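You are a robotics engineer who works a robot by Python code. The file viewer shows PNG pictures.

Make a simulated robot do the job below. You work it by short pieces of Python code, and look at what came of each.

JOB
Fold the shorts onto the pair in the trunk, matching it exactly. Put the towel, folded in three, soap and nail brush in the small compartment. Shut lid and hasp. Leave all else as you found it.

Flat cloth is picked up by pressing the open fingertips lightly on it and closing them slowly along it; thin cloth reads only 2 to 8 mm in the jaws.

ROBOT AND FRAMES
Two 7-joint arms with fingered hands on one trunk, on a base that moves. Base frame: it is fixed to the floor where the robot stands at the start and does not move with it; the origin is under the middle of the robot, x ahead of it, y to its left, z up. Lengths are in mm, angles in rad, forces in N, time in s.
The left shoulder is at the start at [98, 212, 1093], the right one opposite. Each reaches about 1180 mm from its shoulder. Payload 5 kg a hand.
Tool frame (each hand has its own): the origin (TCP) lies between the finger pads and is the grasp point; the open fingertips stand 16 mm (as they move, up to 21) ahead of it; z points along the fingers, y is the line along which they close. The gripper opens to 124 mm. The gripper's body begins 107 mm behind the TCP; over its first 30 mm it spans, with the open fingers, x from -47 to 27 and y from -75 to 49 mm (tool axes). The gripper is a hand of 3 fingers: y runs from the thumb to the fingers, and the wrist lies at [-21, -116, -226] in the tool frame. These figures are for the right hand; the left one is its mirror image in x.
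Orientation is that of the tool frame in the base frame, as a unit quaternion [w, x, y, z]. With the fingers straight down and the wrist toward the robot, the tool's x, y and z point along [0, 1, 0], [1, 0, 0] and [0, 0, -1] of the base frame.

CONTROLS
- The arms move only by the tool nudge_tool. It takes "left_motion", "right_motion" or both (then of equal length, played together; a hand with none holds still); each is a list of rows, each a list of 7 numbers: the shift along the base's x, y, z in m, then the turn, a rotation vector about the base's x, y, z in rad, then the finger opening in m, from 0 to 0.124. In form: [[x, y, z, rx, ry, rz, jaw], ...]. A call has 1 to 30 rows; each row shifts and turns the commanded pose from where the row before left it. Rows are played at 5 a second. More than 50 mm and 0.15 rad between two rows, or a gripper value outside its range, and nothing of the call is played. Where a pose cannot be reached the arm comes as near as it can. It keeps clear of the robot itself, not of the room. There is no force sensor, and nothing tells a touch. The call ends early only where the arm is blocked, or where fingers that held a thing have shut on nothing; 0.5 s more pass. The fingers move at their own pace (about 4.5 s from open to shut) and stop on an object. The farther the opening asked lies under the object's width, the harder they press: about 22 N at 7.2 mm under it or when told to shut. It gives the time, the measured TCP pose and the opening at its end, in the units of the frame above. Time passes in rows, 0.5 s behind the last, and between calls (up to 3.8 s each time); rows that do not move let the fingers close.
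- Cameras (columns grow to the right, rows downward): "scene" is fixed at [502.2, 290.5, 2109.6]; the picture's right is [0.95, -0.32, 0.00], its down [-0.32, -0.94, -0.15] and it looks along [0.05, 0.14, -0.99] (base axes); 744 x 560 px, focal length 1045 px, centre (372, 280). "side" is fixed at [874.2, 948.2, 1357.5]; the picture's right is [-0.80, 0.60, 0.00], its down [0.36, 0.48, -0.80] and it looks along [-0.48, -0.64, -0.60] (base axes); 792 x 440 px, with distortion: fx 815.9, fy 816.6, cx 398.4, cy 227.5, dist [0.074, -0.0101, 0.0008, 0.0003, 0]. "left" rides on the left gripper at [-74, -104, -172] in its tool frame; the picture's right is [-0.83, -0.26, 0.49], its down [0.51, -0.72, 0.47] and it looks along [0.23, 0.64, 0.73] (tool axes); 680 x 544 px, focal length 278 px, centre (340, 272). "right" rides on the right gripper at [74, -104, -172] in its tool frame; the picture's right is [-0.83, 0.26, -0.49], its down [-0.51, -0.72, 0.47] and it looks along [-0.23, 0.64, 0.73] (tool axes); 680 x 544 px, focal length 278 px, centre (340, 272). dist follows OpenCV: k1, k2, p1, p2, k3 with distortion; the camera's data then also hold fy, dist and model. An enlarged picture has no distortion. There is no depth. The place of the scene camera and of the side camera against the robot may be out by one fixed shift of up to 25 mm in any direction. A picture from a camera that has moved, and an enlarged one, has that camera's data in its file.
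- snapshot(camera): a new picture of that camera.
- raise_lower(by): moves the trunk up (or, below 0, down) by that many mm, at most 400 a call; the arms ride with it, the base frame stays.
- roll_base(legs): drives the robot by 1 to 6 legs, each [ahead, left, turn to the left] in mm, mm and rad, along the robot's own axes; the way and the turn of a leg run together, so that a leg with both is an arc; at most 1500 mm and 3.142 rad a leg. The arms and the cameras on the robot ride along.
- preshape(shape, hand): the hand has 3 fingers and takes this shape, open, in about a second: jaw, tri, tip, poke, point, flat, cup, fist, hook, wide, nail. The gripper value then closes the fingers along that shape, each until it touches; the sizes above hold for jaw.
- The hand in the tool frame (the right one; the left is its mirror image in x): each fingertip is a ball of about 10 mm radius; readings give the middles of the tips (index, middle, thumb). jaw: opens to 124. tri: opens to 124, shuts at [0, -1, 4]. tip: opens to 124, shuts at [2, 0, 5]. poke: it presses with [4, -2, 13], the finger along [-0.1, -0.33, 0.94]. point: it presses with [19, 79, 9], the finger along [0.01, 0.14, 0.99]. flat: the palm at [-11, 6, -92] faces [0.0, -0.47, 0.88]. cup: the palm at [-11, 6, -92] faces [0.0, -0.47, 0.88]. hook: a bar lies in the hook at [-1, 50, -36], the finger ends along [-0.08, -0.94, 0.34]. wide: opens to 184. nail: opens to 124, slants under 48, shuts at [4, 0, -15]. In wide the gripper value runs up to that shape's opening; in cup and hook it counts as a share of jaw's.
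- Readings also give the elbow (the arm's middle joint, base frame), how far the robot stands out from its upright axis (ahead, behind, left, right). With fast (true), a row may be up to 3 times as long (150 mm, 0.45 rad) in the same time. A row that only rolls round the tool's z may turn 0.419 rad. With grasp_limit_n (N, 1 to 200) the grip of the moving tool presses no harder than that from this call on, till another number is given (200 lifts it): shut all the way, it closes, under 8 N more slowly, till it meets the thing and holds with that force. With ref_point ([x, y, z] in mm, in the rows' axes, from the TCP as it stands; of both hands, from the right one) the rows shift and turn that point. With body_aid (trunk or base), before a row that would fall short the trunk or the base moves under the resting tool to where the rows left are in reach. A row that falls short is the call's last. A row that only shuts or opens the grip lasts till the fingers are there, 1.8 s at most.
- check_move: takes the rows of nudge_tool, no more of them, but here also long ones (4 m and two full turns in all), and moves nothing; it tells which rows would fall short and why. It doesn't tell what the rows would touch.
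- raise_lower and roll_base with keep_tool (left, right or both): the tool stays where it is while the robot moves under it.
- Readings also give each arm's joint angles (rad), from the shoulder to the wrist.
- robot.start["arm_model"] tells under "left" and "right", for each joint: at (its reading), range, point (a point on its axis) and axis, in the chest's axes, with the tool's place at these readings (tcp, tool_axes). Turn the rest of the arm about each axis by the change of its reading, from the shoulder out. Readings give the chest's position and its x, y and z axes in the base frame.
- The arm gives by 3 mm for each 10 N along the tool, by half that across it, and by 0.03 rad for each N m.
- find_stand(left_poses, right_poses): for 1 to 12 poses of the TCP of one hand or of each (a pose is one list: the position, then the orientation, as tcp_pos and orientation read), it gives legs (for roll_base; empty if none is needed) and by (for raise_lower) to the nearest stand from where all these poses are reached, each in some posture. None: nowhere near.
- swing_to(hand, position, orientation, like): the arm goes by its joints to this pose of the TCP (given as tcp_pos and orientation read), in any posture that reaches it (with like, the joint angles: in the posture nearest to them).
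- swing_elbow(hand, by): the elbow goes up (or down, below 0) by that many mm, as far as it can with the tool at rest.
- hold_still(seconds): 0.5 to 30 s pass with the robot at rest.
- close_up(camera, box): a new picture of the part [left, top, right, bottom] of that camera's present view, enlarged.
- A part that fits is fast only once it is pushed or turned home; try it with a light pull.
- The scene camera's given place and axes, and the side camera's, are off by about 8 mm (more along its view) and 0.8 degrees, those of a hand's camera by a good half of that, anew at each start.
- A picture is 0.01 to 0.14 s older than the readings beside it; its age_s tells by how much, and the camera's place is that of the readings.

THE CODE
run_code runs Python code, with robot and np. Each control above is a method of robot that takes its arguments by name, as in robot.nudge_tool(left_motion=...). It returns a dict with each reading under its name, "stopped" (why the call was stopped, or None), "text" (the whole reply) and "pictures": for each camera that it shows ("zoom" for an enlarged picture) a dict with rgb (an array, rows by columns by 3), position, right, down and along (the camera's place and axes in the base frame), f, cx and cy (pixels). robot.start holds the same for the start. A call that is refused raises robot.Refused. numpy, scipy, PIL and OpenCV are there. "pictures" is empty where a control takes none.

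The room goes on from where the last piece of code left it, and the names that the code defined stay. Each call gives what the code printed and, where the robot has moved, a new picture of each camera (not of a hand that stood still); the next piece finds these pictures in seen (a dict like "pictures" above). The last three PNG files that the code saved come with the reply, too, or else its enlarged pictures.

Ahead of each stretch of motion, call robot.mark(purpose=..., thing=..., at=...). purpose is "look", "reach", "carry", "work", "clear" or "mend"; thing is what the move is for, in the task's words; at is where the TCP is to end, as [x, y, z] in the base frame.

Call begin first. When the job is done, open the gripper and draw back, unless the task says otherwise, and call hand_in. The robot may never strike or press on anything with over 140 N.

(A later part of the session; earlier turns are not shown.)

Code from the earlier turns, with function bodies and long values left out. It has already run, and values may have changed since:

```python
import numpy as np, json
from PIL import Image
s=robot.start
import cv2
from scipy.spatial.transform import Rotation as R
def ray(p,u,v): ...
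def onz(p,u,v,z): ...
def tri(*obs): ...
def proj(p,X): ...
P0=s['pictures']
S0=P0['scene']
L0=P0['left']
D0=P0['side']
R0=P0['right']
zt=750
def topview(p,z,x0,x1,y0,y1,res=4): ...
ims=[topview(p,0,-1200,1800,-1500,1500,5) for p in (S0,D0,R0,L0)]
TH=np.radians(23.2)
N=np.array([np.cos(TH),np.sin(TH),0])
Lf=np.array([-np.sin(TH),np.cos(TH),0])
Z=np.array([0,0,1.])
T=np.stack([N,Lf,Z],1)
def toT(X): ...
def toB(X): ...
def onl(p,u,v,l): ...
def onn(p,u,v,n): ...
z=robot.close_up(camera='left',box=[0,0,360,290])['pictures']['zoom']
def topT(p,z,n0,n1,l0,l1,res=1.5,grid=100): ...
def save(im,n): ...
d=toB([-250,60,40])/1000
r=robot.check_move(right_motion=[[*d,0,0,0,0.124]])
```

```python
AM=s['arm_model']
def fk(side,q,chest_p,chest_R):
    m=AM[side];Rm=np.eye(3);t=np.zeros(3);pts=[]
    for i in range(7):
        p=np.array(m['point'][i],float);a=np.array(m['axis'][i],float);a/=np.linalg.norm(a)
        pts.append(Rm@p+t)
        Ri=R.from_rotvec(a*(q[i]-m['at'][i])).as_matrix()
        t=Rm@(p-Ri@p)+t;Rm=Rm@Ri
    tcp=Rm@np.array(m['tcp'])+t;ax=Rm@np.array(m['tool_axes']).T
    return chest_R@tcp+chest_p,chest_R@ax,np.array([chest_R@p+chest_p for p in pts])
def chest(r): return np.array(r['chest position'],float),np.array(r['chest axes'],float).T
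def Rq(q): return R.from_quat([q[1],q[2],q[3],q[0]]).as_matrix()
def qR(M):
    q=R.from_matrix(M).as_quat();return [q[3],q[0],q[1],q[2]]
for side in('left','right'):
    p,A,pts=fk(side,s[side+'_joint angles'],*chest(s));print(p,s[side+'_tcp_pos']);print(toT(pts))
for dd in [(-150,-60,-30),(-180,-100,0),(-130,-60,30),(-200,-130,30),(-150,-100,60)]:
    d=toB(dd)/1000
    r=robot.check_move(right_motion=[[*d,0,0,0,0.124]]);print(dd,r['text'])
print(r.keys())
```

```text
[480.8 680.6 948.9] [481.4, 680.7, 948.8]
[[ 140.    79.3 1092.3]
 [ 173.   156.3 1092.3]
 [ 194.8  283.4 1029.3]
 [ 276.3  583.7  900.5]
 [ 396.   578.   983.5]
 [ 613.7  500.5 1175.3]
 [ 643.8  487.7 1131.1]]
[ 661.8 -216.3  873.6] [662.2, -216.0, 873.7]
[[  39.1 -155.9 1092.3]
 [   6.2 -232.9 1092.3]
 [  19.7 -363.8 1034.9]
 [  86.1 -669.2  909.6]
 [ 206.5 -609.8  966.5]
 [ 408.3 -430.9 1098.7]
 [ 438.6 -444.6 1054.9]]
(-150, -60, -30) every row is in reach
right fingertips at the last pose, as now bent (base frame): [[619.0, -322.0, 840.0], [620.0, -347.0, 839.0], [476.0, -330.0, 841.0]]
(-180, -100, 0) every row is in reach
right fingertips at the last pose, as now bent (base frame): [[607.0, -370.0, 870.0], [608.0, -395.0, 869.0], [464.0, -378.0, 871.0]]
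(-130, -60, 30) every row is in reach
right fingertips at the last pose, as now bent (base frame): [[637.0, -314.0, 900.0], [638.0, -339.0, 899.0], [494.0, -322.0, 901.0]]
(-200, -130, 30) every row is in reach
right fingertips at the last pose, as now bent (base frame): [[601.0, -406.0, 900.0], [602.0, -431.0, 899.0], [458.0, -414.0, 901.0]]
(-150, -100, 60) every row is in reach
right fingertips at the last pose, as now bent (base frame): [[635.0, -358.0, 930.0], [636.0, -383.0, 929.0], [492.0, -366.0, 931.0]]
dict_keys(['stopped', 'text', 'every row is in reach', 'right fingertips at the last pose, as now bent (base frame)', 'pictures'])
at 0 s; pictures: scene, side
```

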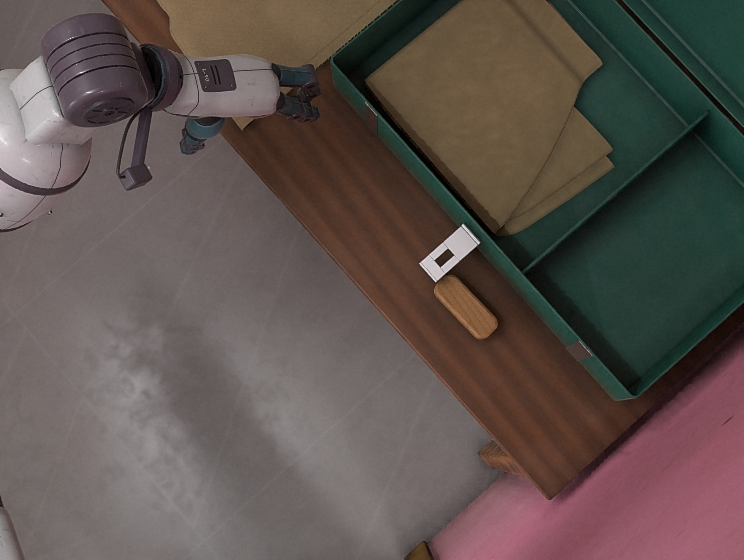

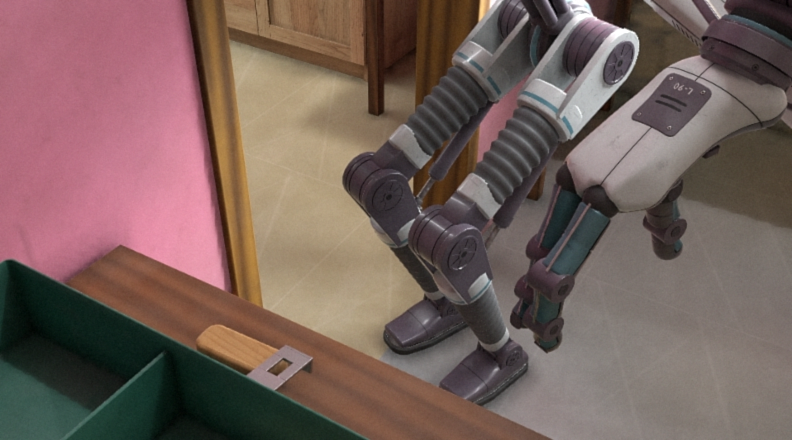

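```python
from scipy.spatial.transform import Slerp
last=s
def upd(r):
    global last
    if 'left_tcp_pos' in r: last=r
    return r
def pose(h): return toT(last[h+'_tcp_pos']), T.T@Rq(last[h+'_orientation'])
def show(r=None):
    r=r or last
    print('t',r['time'],'stopped',r['stopped'],'base',np.round(toT([*r['robot x, y, heading'][:2],0])[:2]),round(r['robot x, y, heading'][2]-TH,3),'chest',toT(r['chest position']),'stands',r.get('stands out'))
    for h in('left','right'):
        A=T.T@Rq(r[h+'_orientation'])
        print(' ',h,toT(r[h+'_tcp_pos']),'gap',r[h+'_finger_gap'],'y',np.round(A[:,1],2).tolist(),'z',np.round(A[:,2],2).tolist(),'elb',toT(r[h+'_elbow']),'q',np.round(r[h+'_joint angles'],2).tolist())
DOWN=np.array([[0,1,0],[1,0,0],[0,0,-1.]]).T
def ori(yaw=0,pitch=0,roll=0):
    # table frame; yaw about z (deg, CCW), pitch>0: fingers lean ahead; roll>0: fingers lean to the left
    return (R.from_euler('z',yaw,degrees=True)*R.from_euler('y',-pitch,degrees=True)*R.from_euler('x',roll,degrees=True)).as_matrix()@DOWN
def dense(p0,A0,j0,wps,smooth=0):
    Ps=[np.array(p0,float)];As=[A0];Js=[j0]
    for w in wps:
        Ps.append(np.array(w[0],float) if w[0] is not None else Ps[-1]);As.append(w[1] if len(w)>1 and w[1] is not None else As[-1]);Js.append(w[2] if len(w)>2 and w[2] is not None else Js[-1])
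    return Ps,As,Js
def plan(Ps,As,Js,n=None,step=40,rstep=0.125,ease=True):
    Rs=R.from_matrix(np.array(As))
    c=[0]
    for i in range(1,len(Ps)):
        c.append(c[-1]+max(np.linalg.norm(Ps[i]-Ps[i-1])/step,(Rs[i]*Rs[i-1].inv()).magnitude()/rstep,1e-3))
    c=np.array(c)
    need=max(1,int(np.ceil(c[-1]+(1 if ease and c[-1]>2 else 0))))
    if n is None: return need,c
    w=np.ones(n)
    if ease and n>=3: w[0]=w[-1]=0.5
    u=np.cumsum(w)/w.sum()*c[-1];u=np.clip(u,0,c[-1])
    P=np.stack([np.interp(u,c,np.array(Ps)[:,k]) for k in range(3)],1)
    RR=Slerp(c,Rs)(u);J=np.interp(u,c,Js)
    return P,RR,J
def rows_from(p0,A0,P,RR,J):
    rows=[];pp=np.array(p0,float);rp=R.from_matrix(A0)
    for i in range(len(P)):
        d=toB(P[i]-pp)/1000;rv=toB((RR[i]*rp.inv()).as_rotvec())
        rows.append([*map(float,d),*map(float,rv),float(np.clip(J[i],0,184)/1000)]);pp=P[i];rp=RR[i]
    return rows
JAW={'left':124,'right':124}
CMD={}
def cur(h): return CMD.get(h) or pose(h)
def build(left=None,right=None,step=40,rstep=0.125,n=None,ease=True):
    D={h:dense(*cur(h),JAW[h],w) for h,w in(('left',left),('right',right)) if w}
    n=n or max(plan(*d,step=step,rstep=rstep,ease=ease)[0] for d in D.values())
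    return D,{h:rows_from(d[0][0],d[1][0],*plan(*d,n=n,step=step,rstep=rstep,ease=ease)) for h,d in D.items()}
def chk(left=None,right=None,**k):
    D,rows=build(left,right,**k)
    n=len(next(iter(rows.values())))
    if n>30: D,rows=build(left,right,**{**k,'n':30})
    r=robot.check_move(**{h+'_motion':v for h,v in rows.items()});print(n,'rows:',r['text'].split('\n')[0][:600]);return r
def go(left=None,right=None,step=40,rstep=0.125,n=None,ease=True,quiet=False,**kw):
    D,rows=build(left,right,step=step,rstep=rstep,n=n,ease=ease)
    n=len(next(iter(rows.values())))
    for i in range(0,n,30):
        r=upd(robot.nudge_tool(**{h+'_motion':v[i:i+30] for h,v in rows.items()},**kw))
        if r['stopped']: break
    for h,d in D.items():
        JAW[h]=d[2][-1]
        CMD[h]=(d[0][-1],d[1][-1])
        if r['stopped']: CMD.pop(h)
    if r['stopped']: print(r['text'][:700])
    if not quiet: show(r)
    return r
def mark(p,thing,atT): robot.mark(purpose=p,thing=thing,at=[float(x) for x in toB(atT)])
def legs_to(pts):
    x,y,th=last['robot x, y, heading'];out=[]
    for n_,l_,h_ in pts:
        X=toB([n_,l_,0]);h2=h_+TH;dth=h2-th
        d=np.array([X[0]-x,X[1]-y]);a=th+dth/2
        k=1 if abs(dth)<1e-6 else (dth/2)/np.sin(dth/2)
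        out.append([float(k*(d[0]*np.cos(a)+d[1]*np.sin(a))),float(k*(-d[0]*np.sin(a)+d[1]*np.cos(a))),float(dth)])
        x,y,th=X[0],X[1],h2
    return out
def roll(pts,**kw):
    lg=legs_to(pts);print('legs',np.round(lg,2).tolist())
    r=upd(robot.roll_base(legs=lg,**kw));CMD.clear()
    if r['stopped']: print(r['text'][:600])
    show(r);return r
p,A=pose('right')
tgt=p+[-200,-130,30]
mark('clear','right hand, back through the doorway',tgt)
r=go(right=[(tgt,)])
```

```text
t 2.2 stopped None base [2. 1.] -0.407 chest [  74.9  -32.1 1105.1] stands [620.0, 300.0, 770.0, 760.0]
  left [710.7 436.1 948.6] gap 123.5 y [0.92, -0.39, -0.01] z [-0.01, 0.01, -1.0] elb [276.2 583.4 901. ] q [0.18, 1.06, 1.1, 1.98, 1.34, -1.62, -0.05]
  right [ 323.6 -589.4  903.7] gap 123.7 y [0.92, -0.4, 0.01] z [0.0, -0.01, -1.0] elb [-218.9 -637.5 1218.9] q [1.2, 1.89, -0.63, 2.44, 1.21, -0.88, 0.9]
at 2 s; pictures: scene, right, side
```

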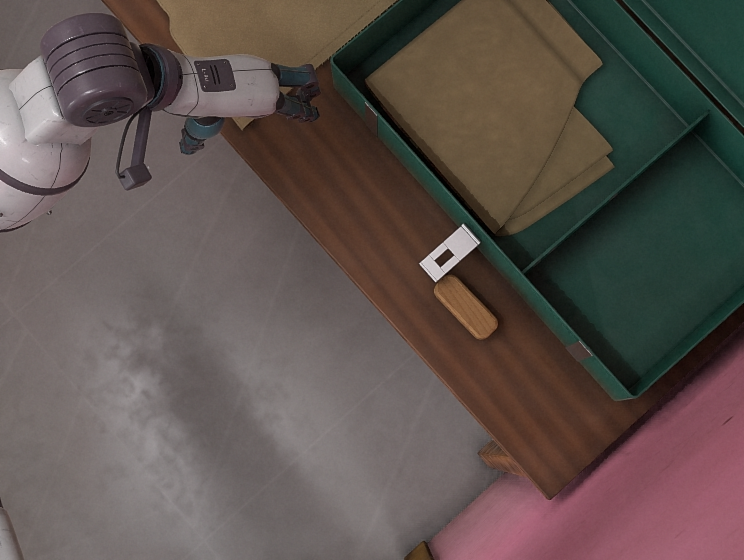

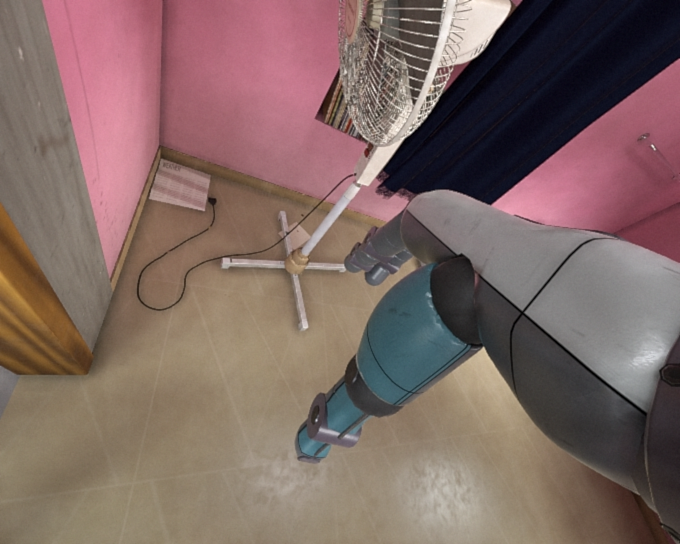

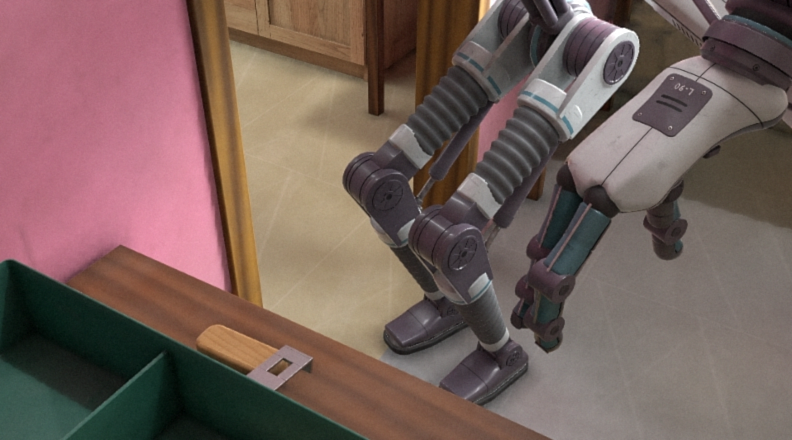

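```python
from scipy.optimize import least_squares
R1=seen['right']
print('jamb',[ (toT(x),e) for x,e in [tri((R0,122,451),(R1,86,374)),tri((R0,128,428),(R1,94,352))]])
print(toT(onz(R1,86,374,0)),toT(onz(R1,20,375,0)),toT(onz(R1,94,352,0)))
def ik(side,pT,AT,q0,ch=None,elbz=None,w=0.02):
    cp,cR=ch or chest(last);rg=np.array(AM[side]['range'])
    pB=toB(pT);AB=T@AT
    def f(q):
        p,A,pts=fk(side,q,cp,cR)
        e=[*(p-pB),*(300*R.from_matrix(A@AB.T).as_rotvec()),*(w*(q-q0))]
        if elbz is not None: e.append(0.05*(pts[3][2]-elbz))
        return np.array(e)
    q0=np.clip(np.array(q0,float),rg[:,0]+1e-3,rg[:,1]-1e-3)
    o=least_squares(f,q0,bounds=(rg[:,0],rg[:,1]))
    p,A,pts=fk(side,o.x,cp,cR)
    return o.x,np.linalg.norm(f(o.x)[:6]),toT(pts)
p,A=pose('right');q=np.array(last['right_joint angles'])
for ez in [1219,1100,1000,900,800,700]:
    q,e,pts=ik('right',p,A,q,elbz=ez);print(ez,np.round(q,2).tolist(),round(e,1),pts[3],pts[5])
```

```text
jamb [(array([ 468.3, -285. ,    0.6]), [0.1, 0.1]), (array([ 520.6, -289.7,   34.7]), [2.5, 2.5])]
[ 468.5 -284.9    0. ] [ 464.6 -152.7    0. ] [ 530.8 -285.6    0. ]
1219 [1.2, 1.89, -0.63, 2.44, 1.21, -0.89, 0.9] 0.0 [-218.5 -637.9 1219. ] [ 208.4 -560.8 1128.7]
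1100 [2.16, 1.74, -1.43, 2.44, 1.2, -1.15, 0.78] 0.0 [-223.8 -654.  1100. ] [ 208.4 -560.8 1128.7]
1000 [2.97, 1.78, -2.16, 2.44, 1.18, -1.3, 0.72] 0.1 [-213.4 -654.9 1030.6] [ 208.3 -560.8 1128.7]
900 [2.97, 1.78, -2.16, 2.44, 1.18, -1.3, 0.72] 0.5 [-213.8 -654.6 1030.1] [ 207.9 -560.9 1128.5]
800 [2.97, 1.78, -2.16, 2.44, 1.18, -1.3, 0.72] 0.8 [-214.3 -654.3 1029.6] [ 207.5 -561.  1128.3]
700 [2.97, 1.78, -2.16, 2.44, 1.18, -1.3, 0.72] 1.1 [-214.7 -654.  1029.1] [ 207.1 -561.1 1128.2]
at 2 s; pictures: none, as the robot has not moved
```

```python
cp,cR=chest(last);q=np.array(last['right_joint angles']);p,A=pose('right')
for dl in range(0,451,50):
    q,e,pts=ik('right',p,A,q,ch=(cp+toB([dl*0.15,dl,0]),cR));print(dl,np.round(q,2).tolist(),round(e,1),pts[1],pts[3])
```

```text
0 [1.2, 1.89, -0.63, 2.44, 1.21, -0.88, 0.9] 0.0 [   6.4 -233.1 1093.4] [-218.4 -637.8 1219.2]
50 [1.21, 1.94, -0.69, 2.34, 1.3, -0.79, 0.76] 0.0 [  13.9 -183.1 1093.4] [-221.4 -576.4 1235.2]
100 [1.22, 1.96, -0.73, 2.24, 1.4, -0.72, 0.6] 0.0 [  21.4 -133.1 1093.4] [-218.5 -521.6 1240.6]
150 [1.23, 1.96, -0.77, 2.12, 1.5, -0.69, 0.44] 0.0 [  28.9  -83.1 1093.4] [-212.  -472.3 1237.1]
200 [1.25, 1.93, -0.79, 2.01, 1.61, -0.7, 0.27] 0.0 [  36.4  -33.1 1093.4] [-202.6 -427.3 1226.4]
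250 [1.27, 1.89, -0.8, 1.88, 1.7, -0.72, 0.11] 0.0 [  43.9   16.9 1093.4] [-190.  -385.2 1210.7]
300 [1.29, 1.85, -0.8, 1.74, 1.78, -0.76, -0.03] 0.0 [  51.4   66.9 1093.4] [-173.6 -345.4 1191.3]
350 [1.3, 1.78, -0.79, 1.59, 1.83, -0.82, -0.17] 0.0 [  58.9  116.9 1093.4] [-152.6 -307.1 1168.4]
400 [1.32, 1.7, -0.74, 1.43, 1.85, -0.9, -0.29] 0.0 [  66.4  166.9 1093.4] [-125.8 -270.2 1140.3]
450 [1.36, 1.6, -0.69, 1.24, 1.81, -1.01, -0.41] 0.0 [  73.9  216.9 1093.4] [ -89.7 -234.  1104.8]
at 2 s; pictures: none, as the robot has not moved
```

```python
mark('reach','shorts',[323,-589,904])
r=roll([(70,440,-TH)],keep_tool='right')
```

```text
legs [[-110.73, 430.39, 0.0]]
t 11.7 stopped None base [ 68. 441.] -0.4 chest [ 144.   406.8 1103.4] stands [740.0, 300.0, 770.0, 920.0]
  left [779.7 875.  949.1] gap 123.5 y [0.92, -0.39, -0.01] z [-0.01, 0.01, -1.0] elb [ 346.1 1023.5  901. ] q [0.18, 1.06, 1.1, 1.98, 1.34, -1.63, -0.05]
  right [ 323.1 -590.   903.6] gap 123.7 y [0.91, -0.4, 0.0] z [-0.0, -0.0, -1.0] elb [ -96.9 -241.5 1116. ] q [1.28, 1.63, -0.64, 1.28, 1.83, -0.99, -0.38]
at 12 s; pictures: scene, left, side
```

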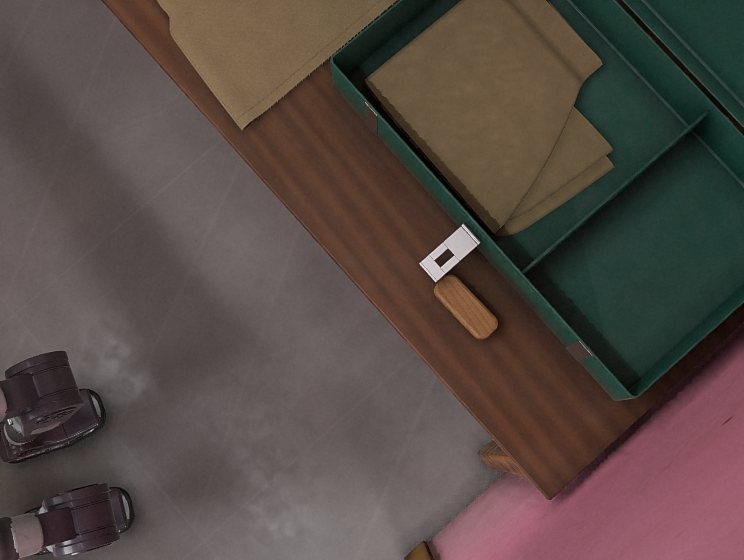

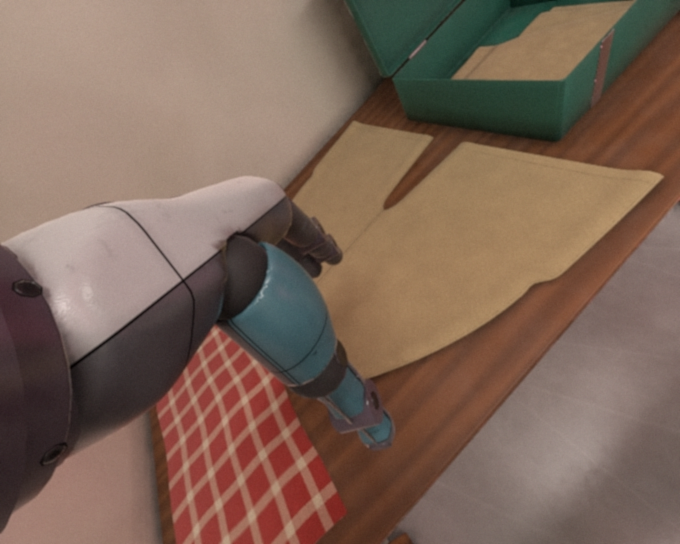

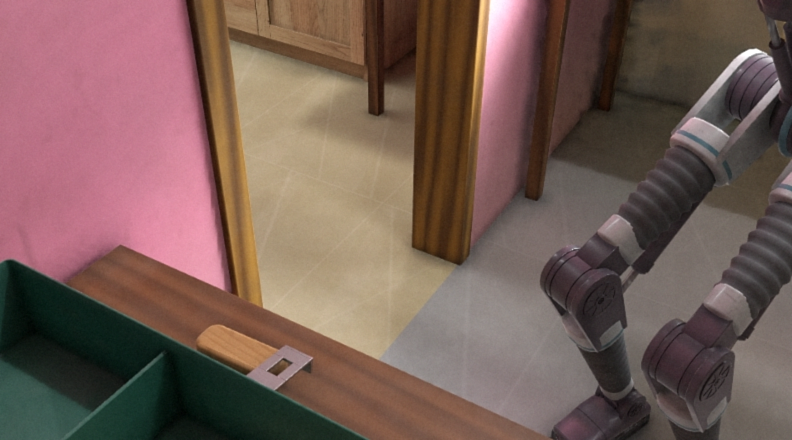

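```python
L1=seen['left'];S1=seen['scene'];D1=seen['side']
print('hem corner',[ (toT(x),e) for x,e in [tri((S1,243,129),(L1,663,176))]])
print('trunk FL bottom',[ (toT(x),e) for x,e in [tri((S1,332,82),(L1,560,140),(L0,341,327))]])
print('trunk FL top',[ (toT(x),e) for x,e in [tri((S1,331,57),(L1,566,80))]])
save(topT(L1,745,550,1600,200,1800),'top')
for uv in [(412,246),(461,265)]: print(toT(onz(D1,*uv,0)))
z=robot.close_up(camera='left',box=[0,250,370,544])['pictures']['zoom'];save(z['rgb'],'z2')
z=robot.close_up(camera='left',box=[280,0,680,320])['pictures']['zoom'];save(z['rgb'],'z3');LZ1=z
```

```text
hem corner [(array([717.2, 491.7, 736. ]), [1.6, 1.6])]
trunk FL bottom [(array([850.9, 460. , 739.8]), [1.2, 5.0, 3.9])]
trunk FL top [(array([851.5, 458.6, 830.7]), [3.3, 3.3])]
[-322.4 -298.1    0. ]
[-317.  -149.2    0. ]
at 12 s; pictures: top.png, z2.png, z3.png
```

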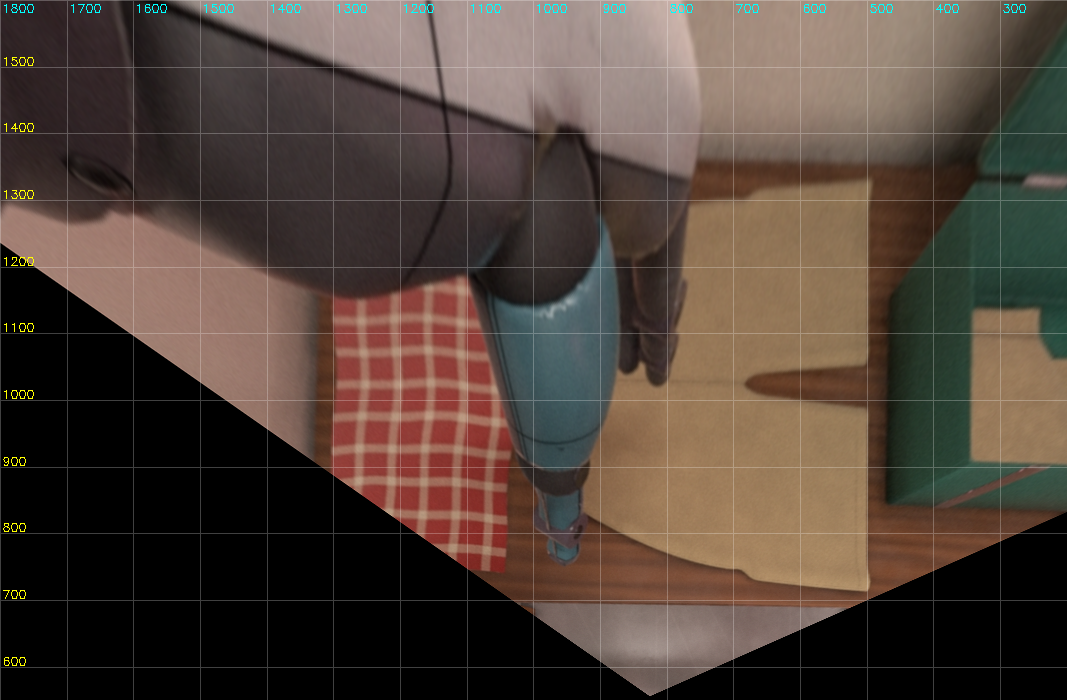

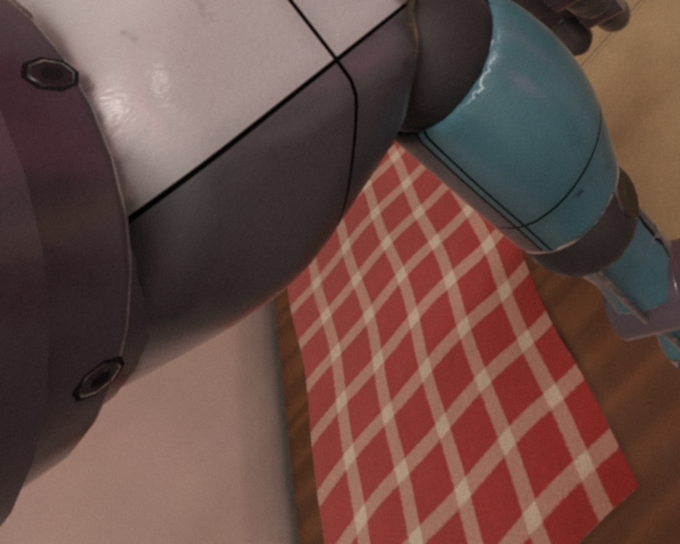

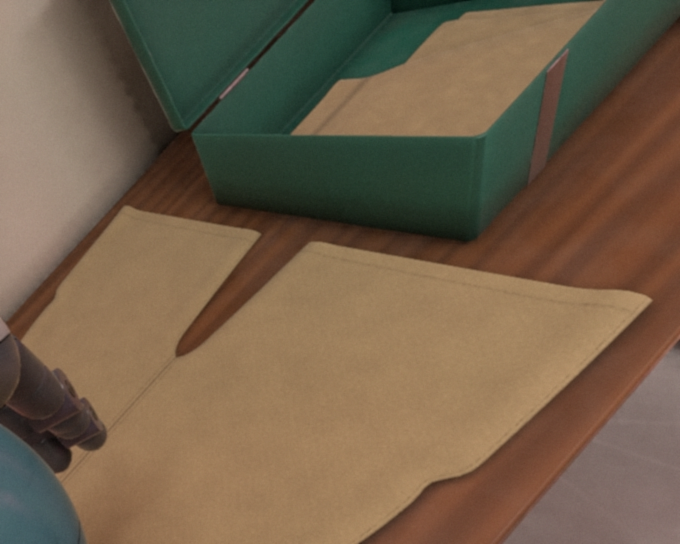

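```python
def sim(h,wps,ch=None,q0=None,start=None,every=3,pr=True):
    st=start or cur(h)
    d=dense(*st,JAW[h],wps);n=plan(*d)[0];P,RR,J=plan(*d,n=n)
    q=np.array(q0 if q0 is not None else last[h+'_joint angles'])
    out=[]
    for i in range(n):
        q,e,pts=ik(h,P[i],RR[i].as_matrix(),q,ch=ch);out.append((q,e,pts))
        if pr and (i%every==0 or i==n-1 or e>3): print(h[0],i,P[i],np.round(q,2).tolist(),'err',round(e,1),'elb',pts[3],'wr',pts[5])
    return out
o=sim('left',[([800,640,1060],ori(-23))])
o=sim('right',[([285,-560,910],),([285,-290,930],)])
print(robot.find_stand(left_poses=[[*toB([1240,950,750]),*qR(T@ori())],[*toB([830,950,750]),*qR(T@ori())]],right_poses=[[*toB([1300,540,750]),*qR(T@ori())],[*toB([740,540,750]),*qR(T@ori())]])['text'])
```

```text
l 0 [781.1 858.2 957. ] [0.19, 1.09, 1.08, 2.0, 1.35, -1.62, -0.01] err 0.0 elb [ 352.6 1024.3  908.3] wr [ 684.5  922.2 1183.5]
l 3 [ 789.8  757.5 1004.5] [0.22, 1.26, 0.98, 2.1, 1.39, -1.57, 0.26] err 0.0 elb [ 398.8 1033.2  974.8] wr [ 692.5  821.9 1230.5]
l 6 [ 798.5  656.8 1052.1] [0.21, 1.5, 0.9, 2.13, 1.46, -1.46, 0.51] err 0.0 elb [ 448.7 1027.9 1079.9] wr [ 700.5  721.6 1277.6]
l 7 [ 800.  640. 1060.] [0.21, 1.55, 0.9, 2.13, 1.47, -1.44, 0.55] err 0.0 elb [ 456.8 1024.  1099.8] wr [ 701.8  704.8 1285.5]
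r 0 [ 307.5 -577.7  906.2] [1.27, 1.7, -0.71, 1.34, 1.91, -0.93, -0.38] err 0.0 elb [-115.1 -231.8 1140.2] wr [ 193.4 -549.9 1131.8]
r 3 [ 285.  -469.3  916.7] [1.31, 1.96, -0.9, 1.72, 1.98, -0.72, -0.22] err 0.0 elb [-176.7 -179.6 1226.2] wr [ 170.8 -441.4 1142.3]
r 6 [ 285.  -349.8  925.6] [1.28, 2.14, -0.91, 2.05, 1.87, -0.58, 0.04] err 0.0 elb [-203.5 -130.1 1290.7] wr [ 170.8 -321.9 1151.2]
r 8 [ 285. -290.  930.] [1.25, 2.22, -0.9, 2.2, 1.79, -0.52, 0.2] err 0.0 elb [-208.8 -104.9 1321.6] wr [ 170.8 -262.1 1155.6]
legs: [[525.0, 150.0, 0.0]]
by: 100.0
at 12 s; pictures: scene, side
```

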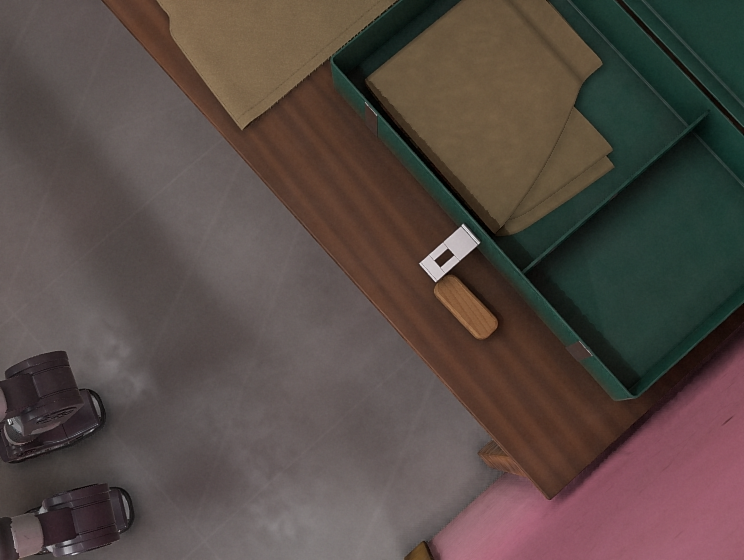

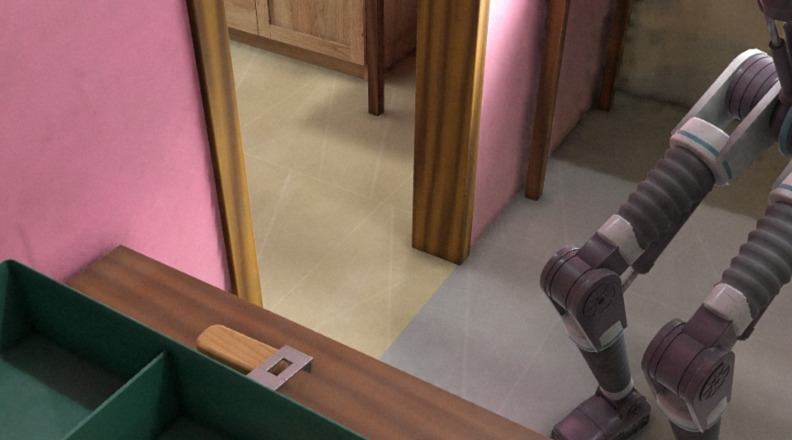

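```python
def family(h,pT,AT,ch=None,q0=None,n=40,seed=0):
    rg=np.array(AM[h]['range']);rng=np.random.default_rng(seed);res=[]
    for i in range(n):
        qq=np.array(q0 if q0 is not None else last[h+'_joint angles'])+rng.normal(0,0.7,7)
        q,e,pts=ik(h,pT,AT,qq,ch=ch,w=0.01)
        if e<1: res.append((q,pts,np.min(np.minimum(q-rg[:,0],rg[:,1]-q))))
    res.sort(key=lambda t:t[1][3][2]);o=[]
    for q,pts,m in res:
        if not o or np.linalg.norm(pts[3]-o[-1][1][3])>35: o.append((q,pts,m))
    for q,pts,m in o: print(np.round(q,2).tolist(),'elb',pts[3],'margin',round(m,2))
    return o
print('A');o=family('left',[850,560,930],ori(-23),n=30)
print('B');o=family('left',[850,560,930],ori(-23,20),n=30)
```

```text
A
[1.17, 0.63, 0.19, 2.12, 0.71, -2.01, 0.2] elb [564.  767.6 780.4] margin 0.0
[1.14, 0.76, 0.11, 2.12, 0.82, -1.9, 0.31] elb [557.  822.9 810.3] margin 0.1
[1.13, 0.88, 0.05, 2.12, 0.91, -1.81, 0.4] elb [550.4 865.5 842.7] margin 0.2
[1.13, 1.04, -0.06, 2.12, 1.01, -1.67, 0.5] elb [541.3 913.6 893.5] margin 0.34
[1.21, 1.25, -0.28, 2.12, 1.12, -1.47, 0.61] elb [527.7 963.5 978.2] margin 0.4
[-0.77, 1.69, 1.54, 2.12, 1.24, -1.18, 0.73] elb [ 510.   992.8 1105.8] margin 0.38
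[-0.08, 1.73, 0.78, 2.12, 1.28, -1.07, 0.77] elb [ 504.4  992.4 1151.3] margin 0.4
[0.17, 1.79, 0.48, 2.12, 1.31, -0.99, 0.8] elb [ 500.1  988.1 1187.3] margin 0.4
B
[1.1, 0.25, 0.48, 2.28, 0.45, -1.86, -0.18] elb [512.4 623.6 696.2] margin 0.15
[1.14, 0.17, 0.52, 2.28, 0.39, -1.9, -0.27] elb [517.3 584.9 698.7] margin 0.11
[1.02, 0.4, 0.41, 2.29, 0.55, -1.78, -0.02] elb [502.4 699.5 702.4] margin 0.23
[0.98, 0.48, 0.38, 2.29, 0.6, -1.72, 0.06] elb [497.2 738.6 711.5] margin 0.23
[0.95, 0.57, 0.34, 2.29, 0.65, -1.66, 0.14] elb [491.7 778.7 725.4] margin 0.23
[0.92, 0.64, 0.32, 2.29, 0.69, -1.61, 0.2] elb [487.2 810.6 740. ] margin 0.23
[0.87, 0.75, 0.28, 2.29, 0.73, -1.53, 0.3] elb [480.6 857.2 768.2] margin 0.23
[0.84, 0.83, 0.26, 2.29, 0.76, -1.47, 0.36] elb [476.4 885.3 790. ] margin 0.23
[0.8, 0.94, 0.23, 2.29, 0.79, -1.39, 0.45] elb [470.7 922.9 826.3] margin 0.23
[0.73, 1.1, 0.2, 2.29, 0.83, -1.26, 0.58] elb [463.6 967.5 885.8] margin 0.23
[0.64, 1.28, 0.19, 2.29, 0.85, -1.12, 0.72] elb [ 457.2 1003.1  959.9] margin 0.23
[0.25, 1.5, 0.45, 2.29, 0.84, -0.93, 0.91] elb [ 451.9 1025.5 1061.9] margin 0.23
at 12 s; pictures: none, as the robot has not moved
```

```python
p,A=pose('left');mark('reach','shorts',p+[0,0,200])
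r=upd(robot.raise_lower(by=200));CMD.clear();show(r);print(r['chest axes'],r['trunk travel left (down, up)'])
print(fk('left',r['left_joint angles'],*chest(r))[2]@T)
```

```text
t 14.7 stopped None base [ 68. 441.] -0.4 chest [ 105.7  423.5 1297.5] stands [740.0, 260.0, 770.0, 920.0]
  left [ 780.4  874.8 1148.2] gap 123.5 y [0.92, -0.39, -0.01] z [-0.01, 0.0, -1.0] elb [ 362.9 1011.7 1077. ] q [0.22, 1.05, 0.89, 1.92, 1.25, -1.7, -0.06]
  right [ 323.7 -589.5 1101.9] gap 123.7 y [0.91, -0.4, 0.0] z [-0.0, -0.0, -1.0] elb [ -84.4 -240.2 1246. ] q [0.96, 1.44, -0.31, 1.19, 1.58, -1.16, -0.36]
[[0.9247, -0.0001, -0.3807], [0.0001, 1.0, 0.0001], [0.3807, -0.0001, 0.9247]] [-481.0, 83.0]
[[ 173.1  533.8 1289.9]
 [ 206.1  610.8 1289.9]
 [ 244.4  730.2 1220. ]
 [ 363.2 1011.  1077.1]
 [ 478.8 1007.9 1165.9]
 [ 683.7  940.  1374.7]
 [ 713.8  927.2 1330.5]]
at 15 s; pictures: scene, right, left, side
```

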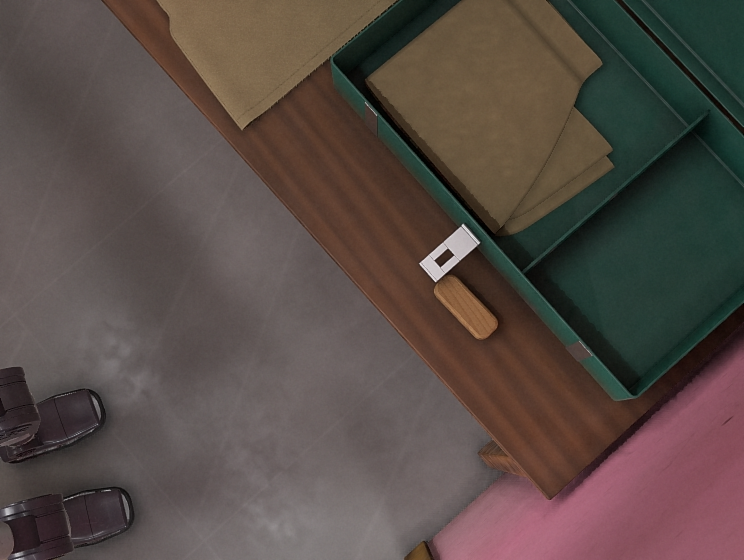

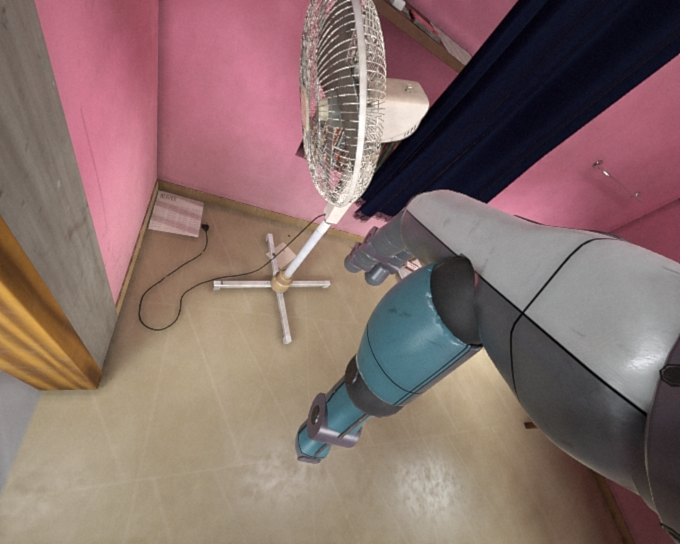

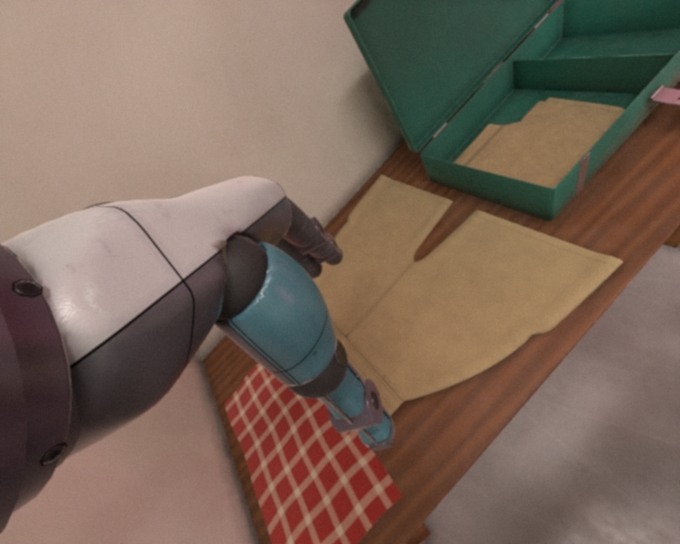

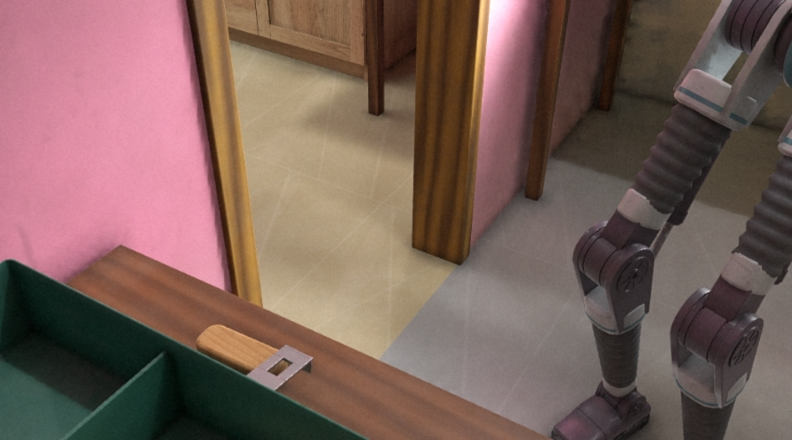

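```python
L2=seen['left']
save(topT(L2,738,550,1500,-100,1500),'top')
z=robot.close_up(camera='left',box=[420,40,680,248])['pictures']['zoom'];save(z['rgb'],'z2');LZ2=z
z=robot.close_up(camera='left',box=[170,300,475,544])['pictures']['zoom'];save(z['rgb'],'z3');LZ3=z
print('A');o=family('left',[700,470,1020],ori(-23),n=25)
```

```text
A
[0.69, 0.38, 0.06, 2.39, 0.42, -2.01, 0.27] elb [429.5 711.6 877.5] margin 0.0
[0.69, 0.46, 0.02, 2.39, 0.48, -1.97, 0.35] elb [437.4 744.5 891.4] margin 0.04
[0.69, 0.64, -0.07, 2.39, 0.59, -1.88, 0.52] elb [454.7 810.9 931.7] margin 0.12
[0.71, 0.76, -0.14, 2.39, 0.66, -1.8, 0.63] elb [466.5 851.9 967.1] margin 0.12
[0.74, 0.88, -0.23, 2.39, 0.72, -1.72, 0.73] elb [ 478.3  888.8 1009.3] margin 0.12
[0.82, 1.02, -0.36, 2.39, 0.78, -1.61, 0.85] elb [ 491.4  924.2 1065.1] margin 0.12
[0.9, 1.11, -0.49, 2.39, 0.81, -1.53, 0.93] elb [ 499.9  943.6 1108.2] margin 0.12
[-0.96, 1.83, 1.21, 2.39, 0.88, -1.17, 1.25] elb [ 527.1  966.7 1311. ] margin 0.12
[-0.69, 1.88, 0.9, 2.39, 0.88, -1.09, 1.32] elb [ 530.2  959.1 1351.2] margin 0.12
[-0.45, 1.96, 0.62, 2.39, 0.87, -1.0, 1.41] elb [ 532.9  943.8 1401.4] margin 0.12
at 15 s; pictures: top.png, z2.png, z3.png
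```

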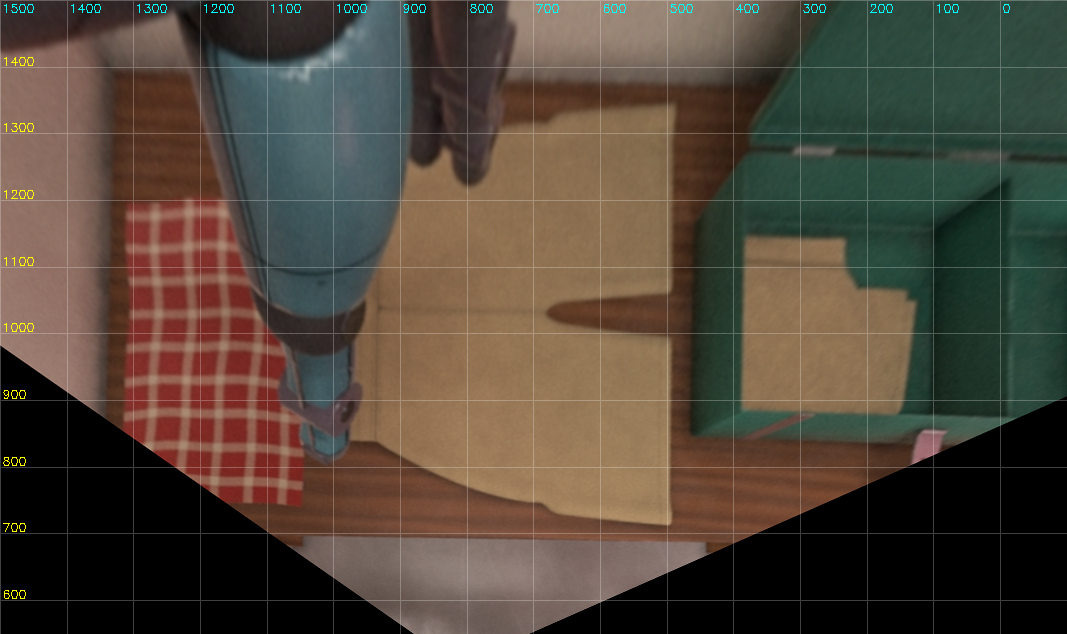

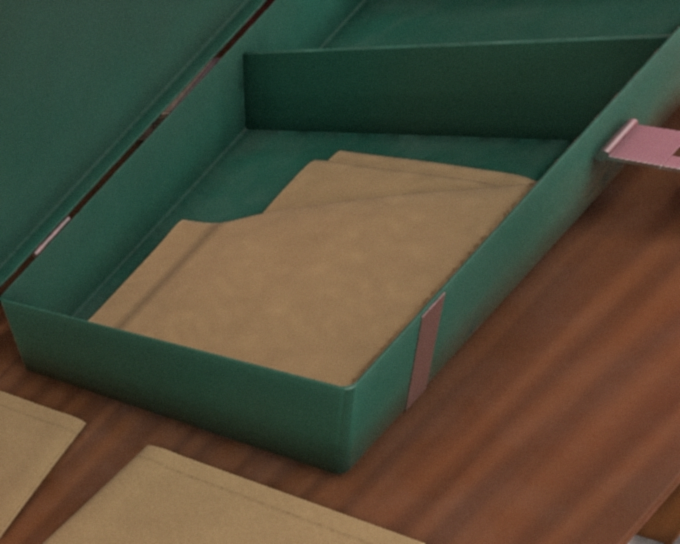

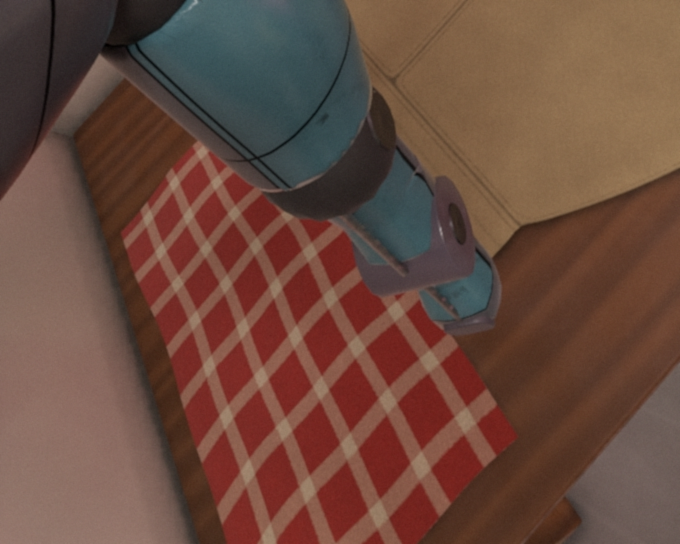

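```python
def swing(h,pT,AT,like=None):
    kw={} if like is None else {'like':[float(x) for x in like]}
    r=upd(robot.swing_to(hand=h,position=[float(x) for x in toB(pT)],orientation=[float(x) for x in qR(T@AT)],**kw));CMD.pop(h,None)
    if r['stopped']: print(r['text'][:500])
    show(r);return r
q,e,pts=ik('left',[720,500,1030],ori(-23,8),[0.69,0.55,-0.03,2.39,0.53,-1.92,0.43]);print(np.round(q,2).tolist(),e,pts[3])
mark('reach','shorts',[720,500,1030])
r=swing('left',[720,500,1030],ori(-23,8),q)
L3=robot.snapshot(camera='left')['pictures']['left']
save(topT(L3,738,550,1500,-200,1400),'top')
```

```text
[0.59, 0.57, 0.1, 2.42, 0.53, -1.77, 0.37] 6.454432648689455e-07 [413.3 805.2 903.4]
t 17.4 stopped None base [ 68. 441.] -0.4 chest [ 105.   423.8 1298.4] stands [740.0, 260.0, 710.0, 920.0]
  left [ 719.7  499.6 1030. ] gap 123.7 y [0.91, -0.39, 0.14] z [0.13, -0.05, -0.99] elb [ 444.4  943.1 1040.9] q [0.6, 1.0, -0.12, 2.42, 0.68, -1.5, 0.74]
  right [ 323.4 -589.8 1103.4] gap 123.7 y [0.91, -0.4, 0.0] z [0.0, -0.0, -1.0] elb [ -84.1 -239.3 1247.2] q [0.96, 1.44, -0.31, 1.19, 1.58, -1.16, -0.36]
at 17 s; pictures: scene, left, side, top.png
```

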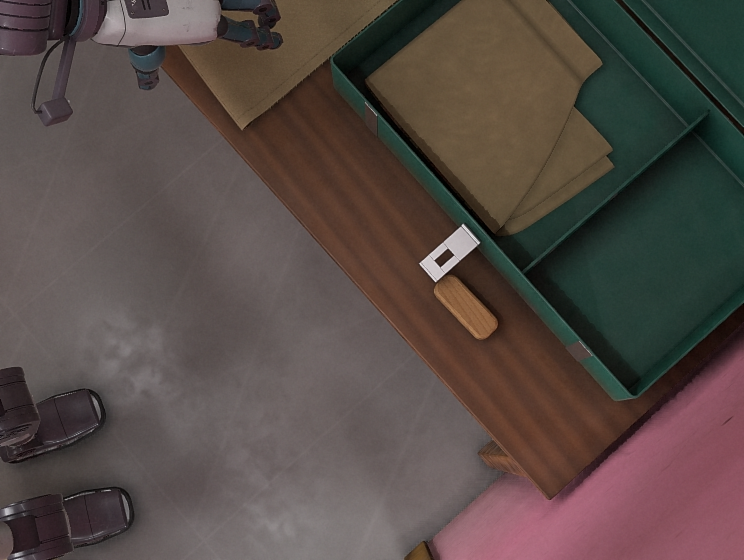

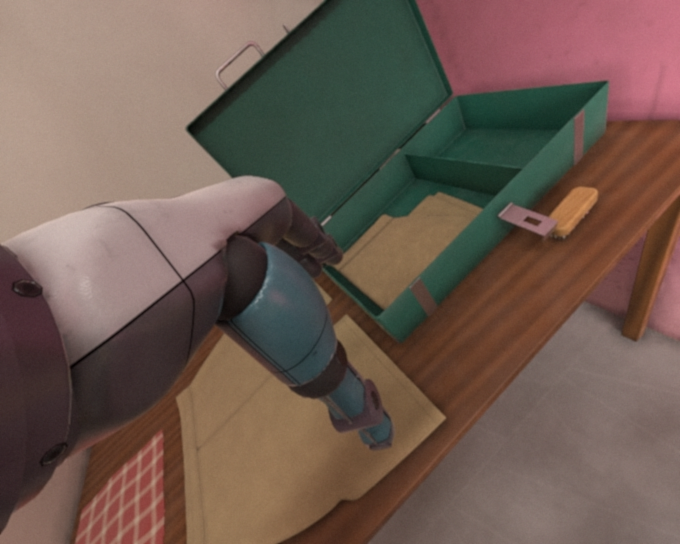

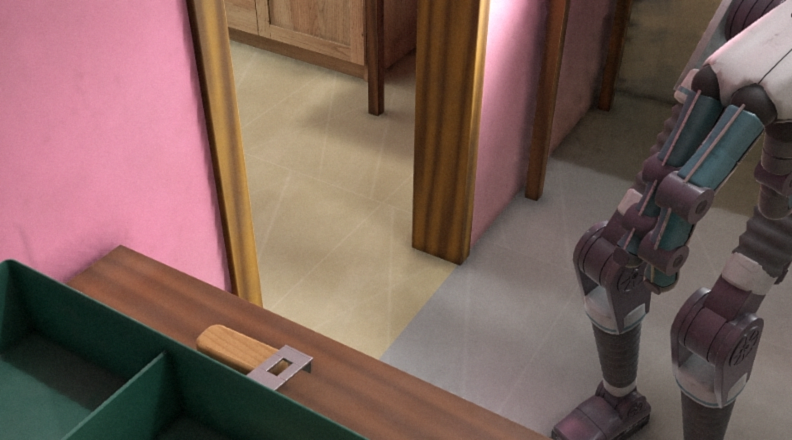

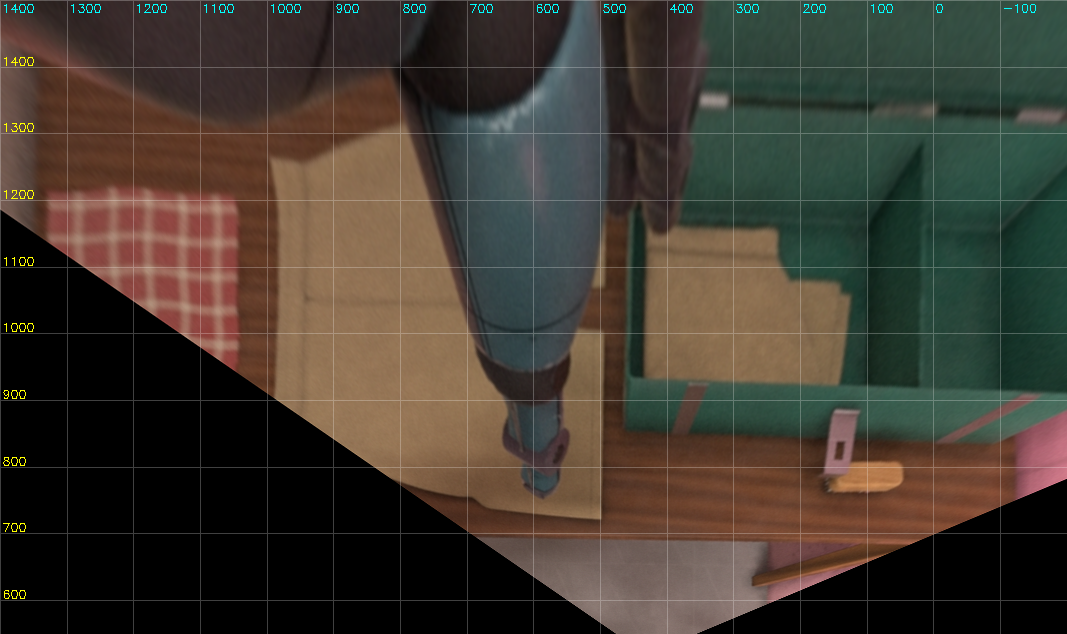

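```python
LZ4=robot.close_up(camera='left',box=[170,0,420,200])['pictures']['zoom'];save(LZ4['rgb'],'z2')
r=upd(robot.swing_elbow(hand='left',by=-130));show(r)
eL=toT(r['left_elbow'])
if eL[1]+290<1240:
    mark('reach','shorts',[700,790,1030])
    r=roll([(45,730,-0.4)])
```

```text
t 19.1 stopped None base [ 68. 441.] -0.4 chest [ 104.9  424.1 1298.7] stands [740.0, 260.0, 580.0, 920.0]
  left [ 719.4  500.5 1029.8] gap 123.7 y [0.91, -0.39, 0.14] z [0.13, -0.05, -0.99] elb [414.9 820.9 914.1] q [0.58, 0.61, 0.08, 2.42, 0.55, -1.74, 0.4]
  right [ 323.2 -589.6 1104.2] gap 123.7 y [0.91, -0.4, 0.0] z [0.0, -0.0, -1.0] elb [ -84.1 -239.3 1247.2] q [0.96, 1.44, -0.31, 1.19, 1.58, -1.16, -0.36]
legs [[-133.54, 256.86, -0.0]]
time: 25.4
left_tcp_pos: [380.1, 902.2, 1030.0]
left_orientation: [0.048, 0.705, 0.706, 0.049]
left_finger_gap: 123.7
left_shape: jaw
left_fingertips: [[-8.4, 70.6, 4.4], [16.4, 71.1, 4.7], [0.3, -72.5, 1.1]]
left_joint angles: [0.581, 0.607, 0.082, 2.419, 0.552, -1.744, 0.4]
left_elbow: [-26.1, 1077.0, 913.9]
right_tcp_pos: [446.0, -255.7, 1103.6]
right_orientation: [0.001, 0.711, 0.703, 0.0]
right_finger_gap: 123.7
right_shape: jaw
right_fingertips: [[9.6, 71.2, 3.8], [-16.4, 72.8, 4.8], [0.3, -72.4, 2.4]]
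right_joint angles: [0.96, 1.438, -0.309, 1.187, 1.581, -1.162, -0.361]
right_elbow: [
t 25.4 stopped stopped in leg 1: the robot was blocked (the scanner: something stands in the base's way); the commanded pose is now the measured one base [ 58. 617.] -0.407 chest [  90.4  603.1 1298.5] stands [740.0, 260.0, 580.0, 920.0]
  left [ 704.8  679.5 1030. ] gap 123.7 y [0.91, -0.39, 0.14] z [0.13, -0.05, -0.99] elb [ 400.3 1000.2  913.9] q [0.58, 0.61, 0.08, 2.42, 0.55, -1.74, 0.4]
  right [ 309.2 -410.7 1103.6] gap 123.7 y [0.91, -0.4, 0.0] z [0.0, -0.0, -1.0] elb [ -99.2  -60.8 1247.1] q [0.96, 1.44, -0.31, 1.19, 1.58, -1.16, -0.36]
at 25 s; pictures: scene, right, left, side, z2.png
```

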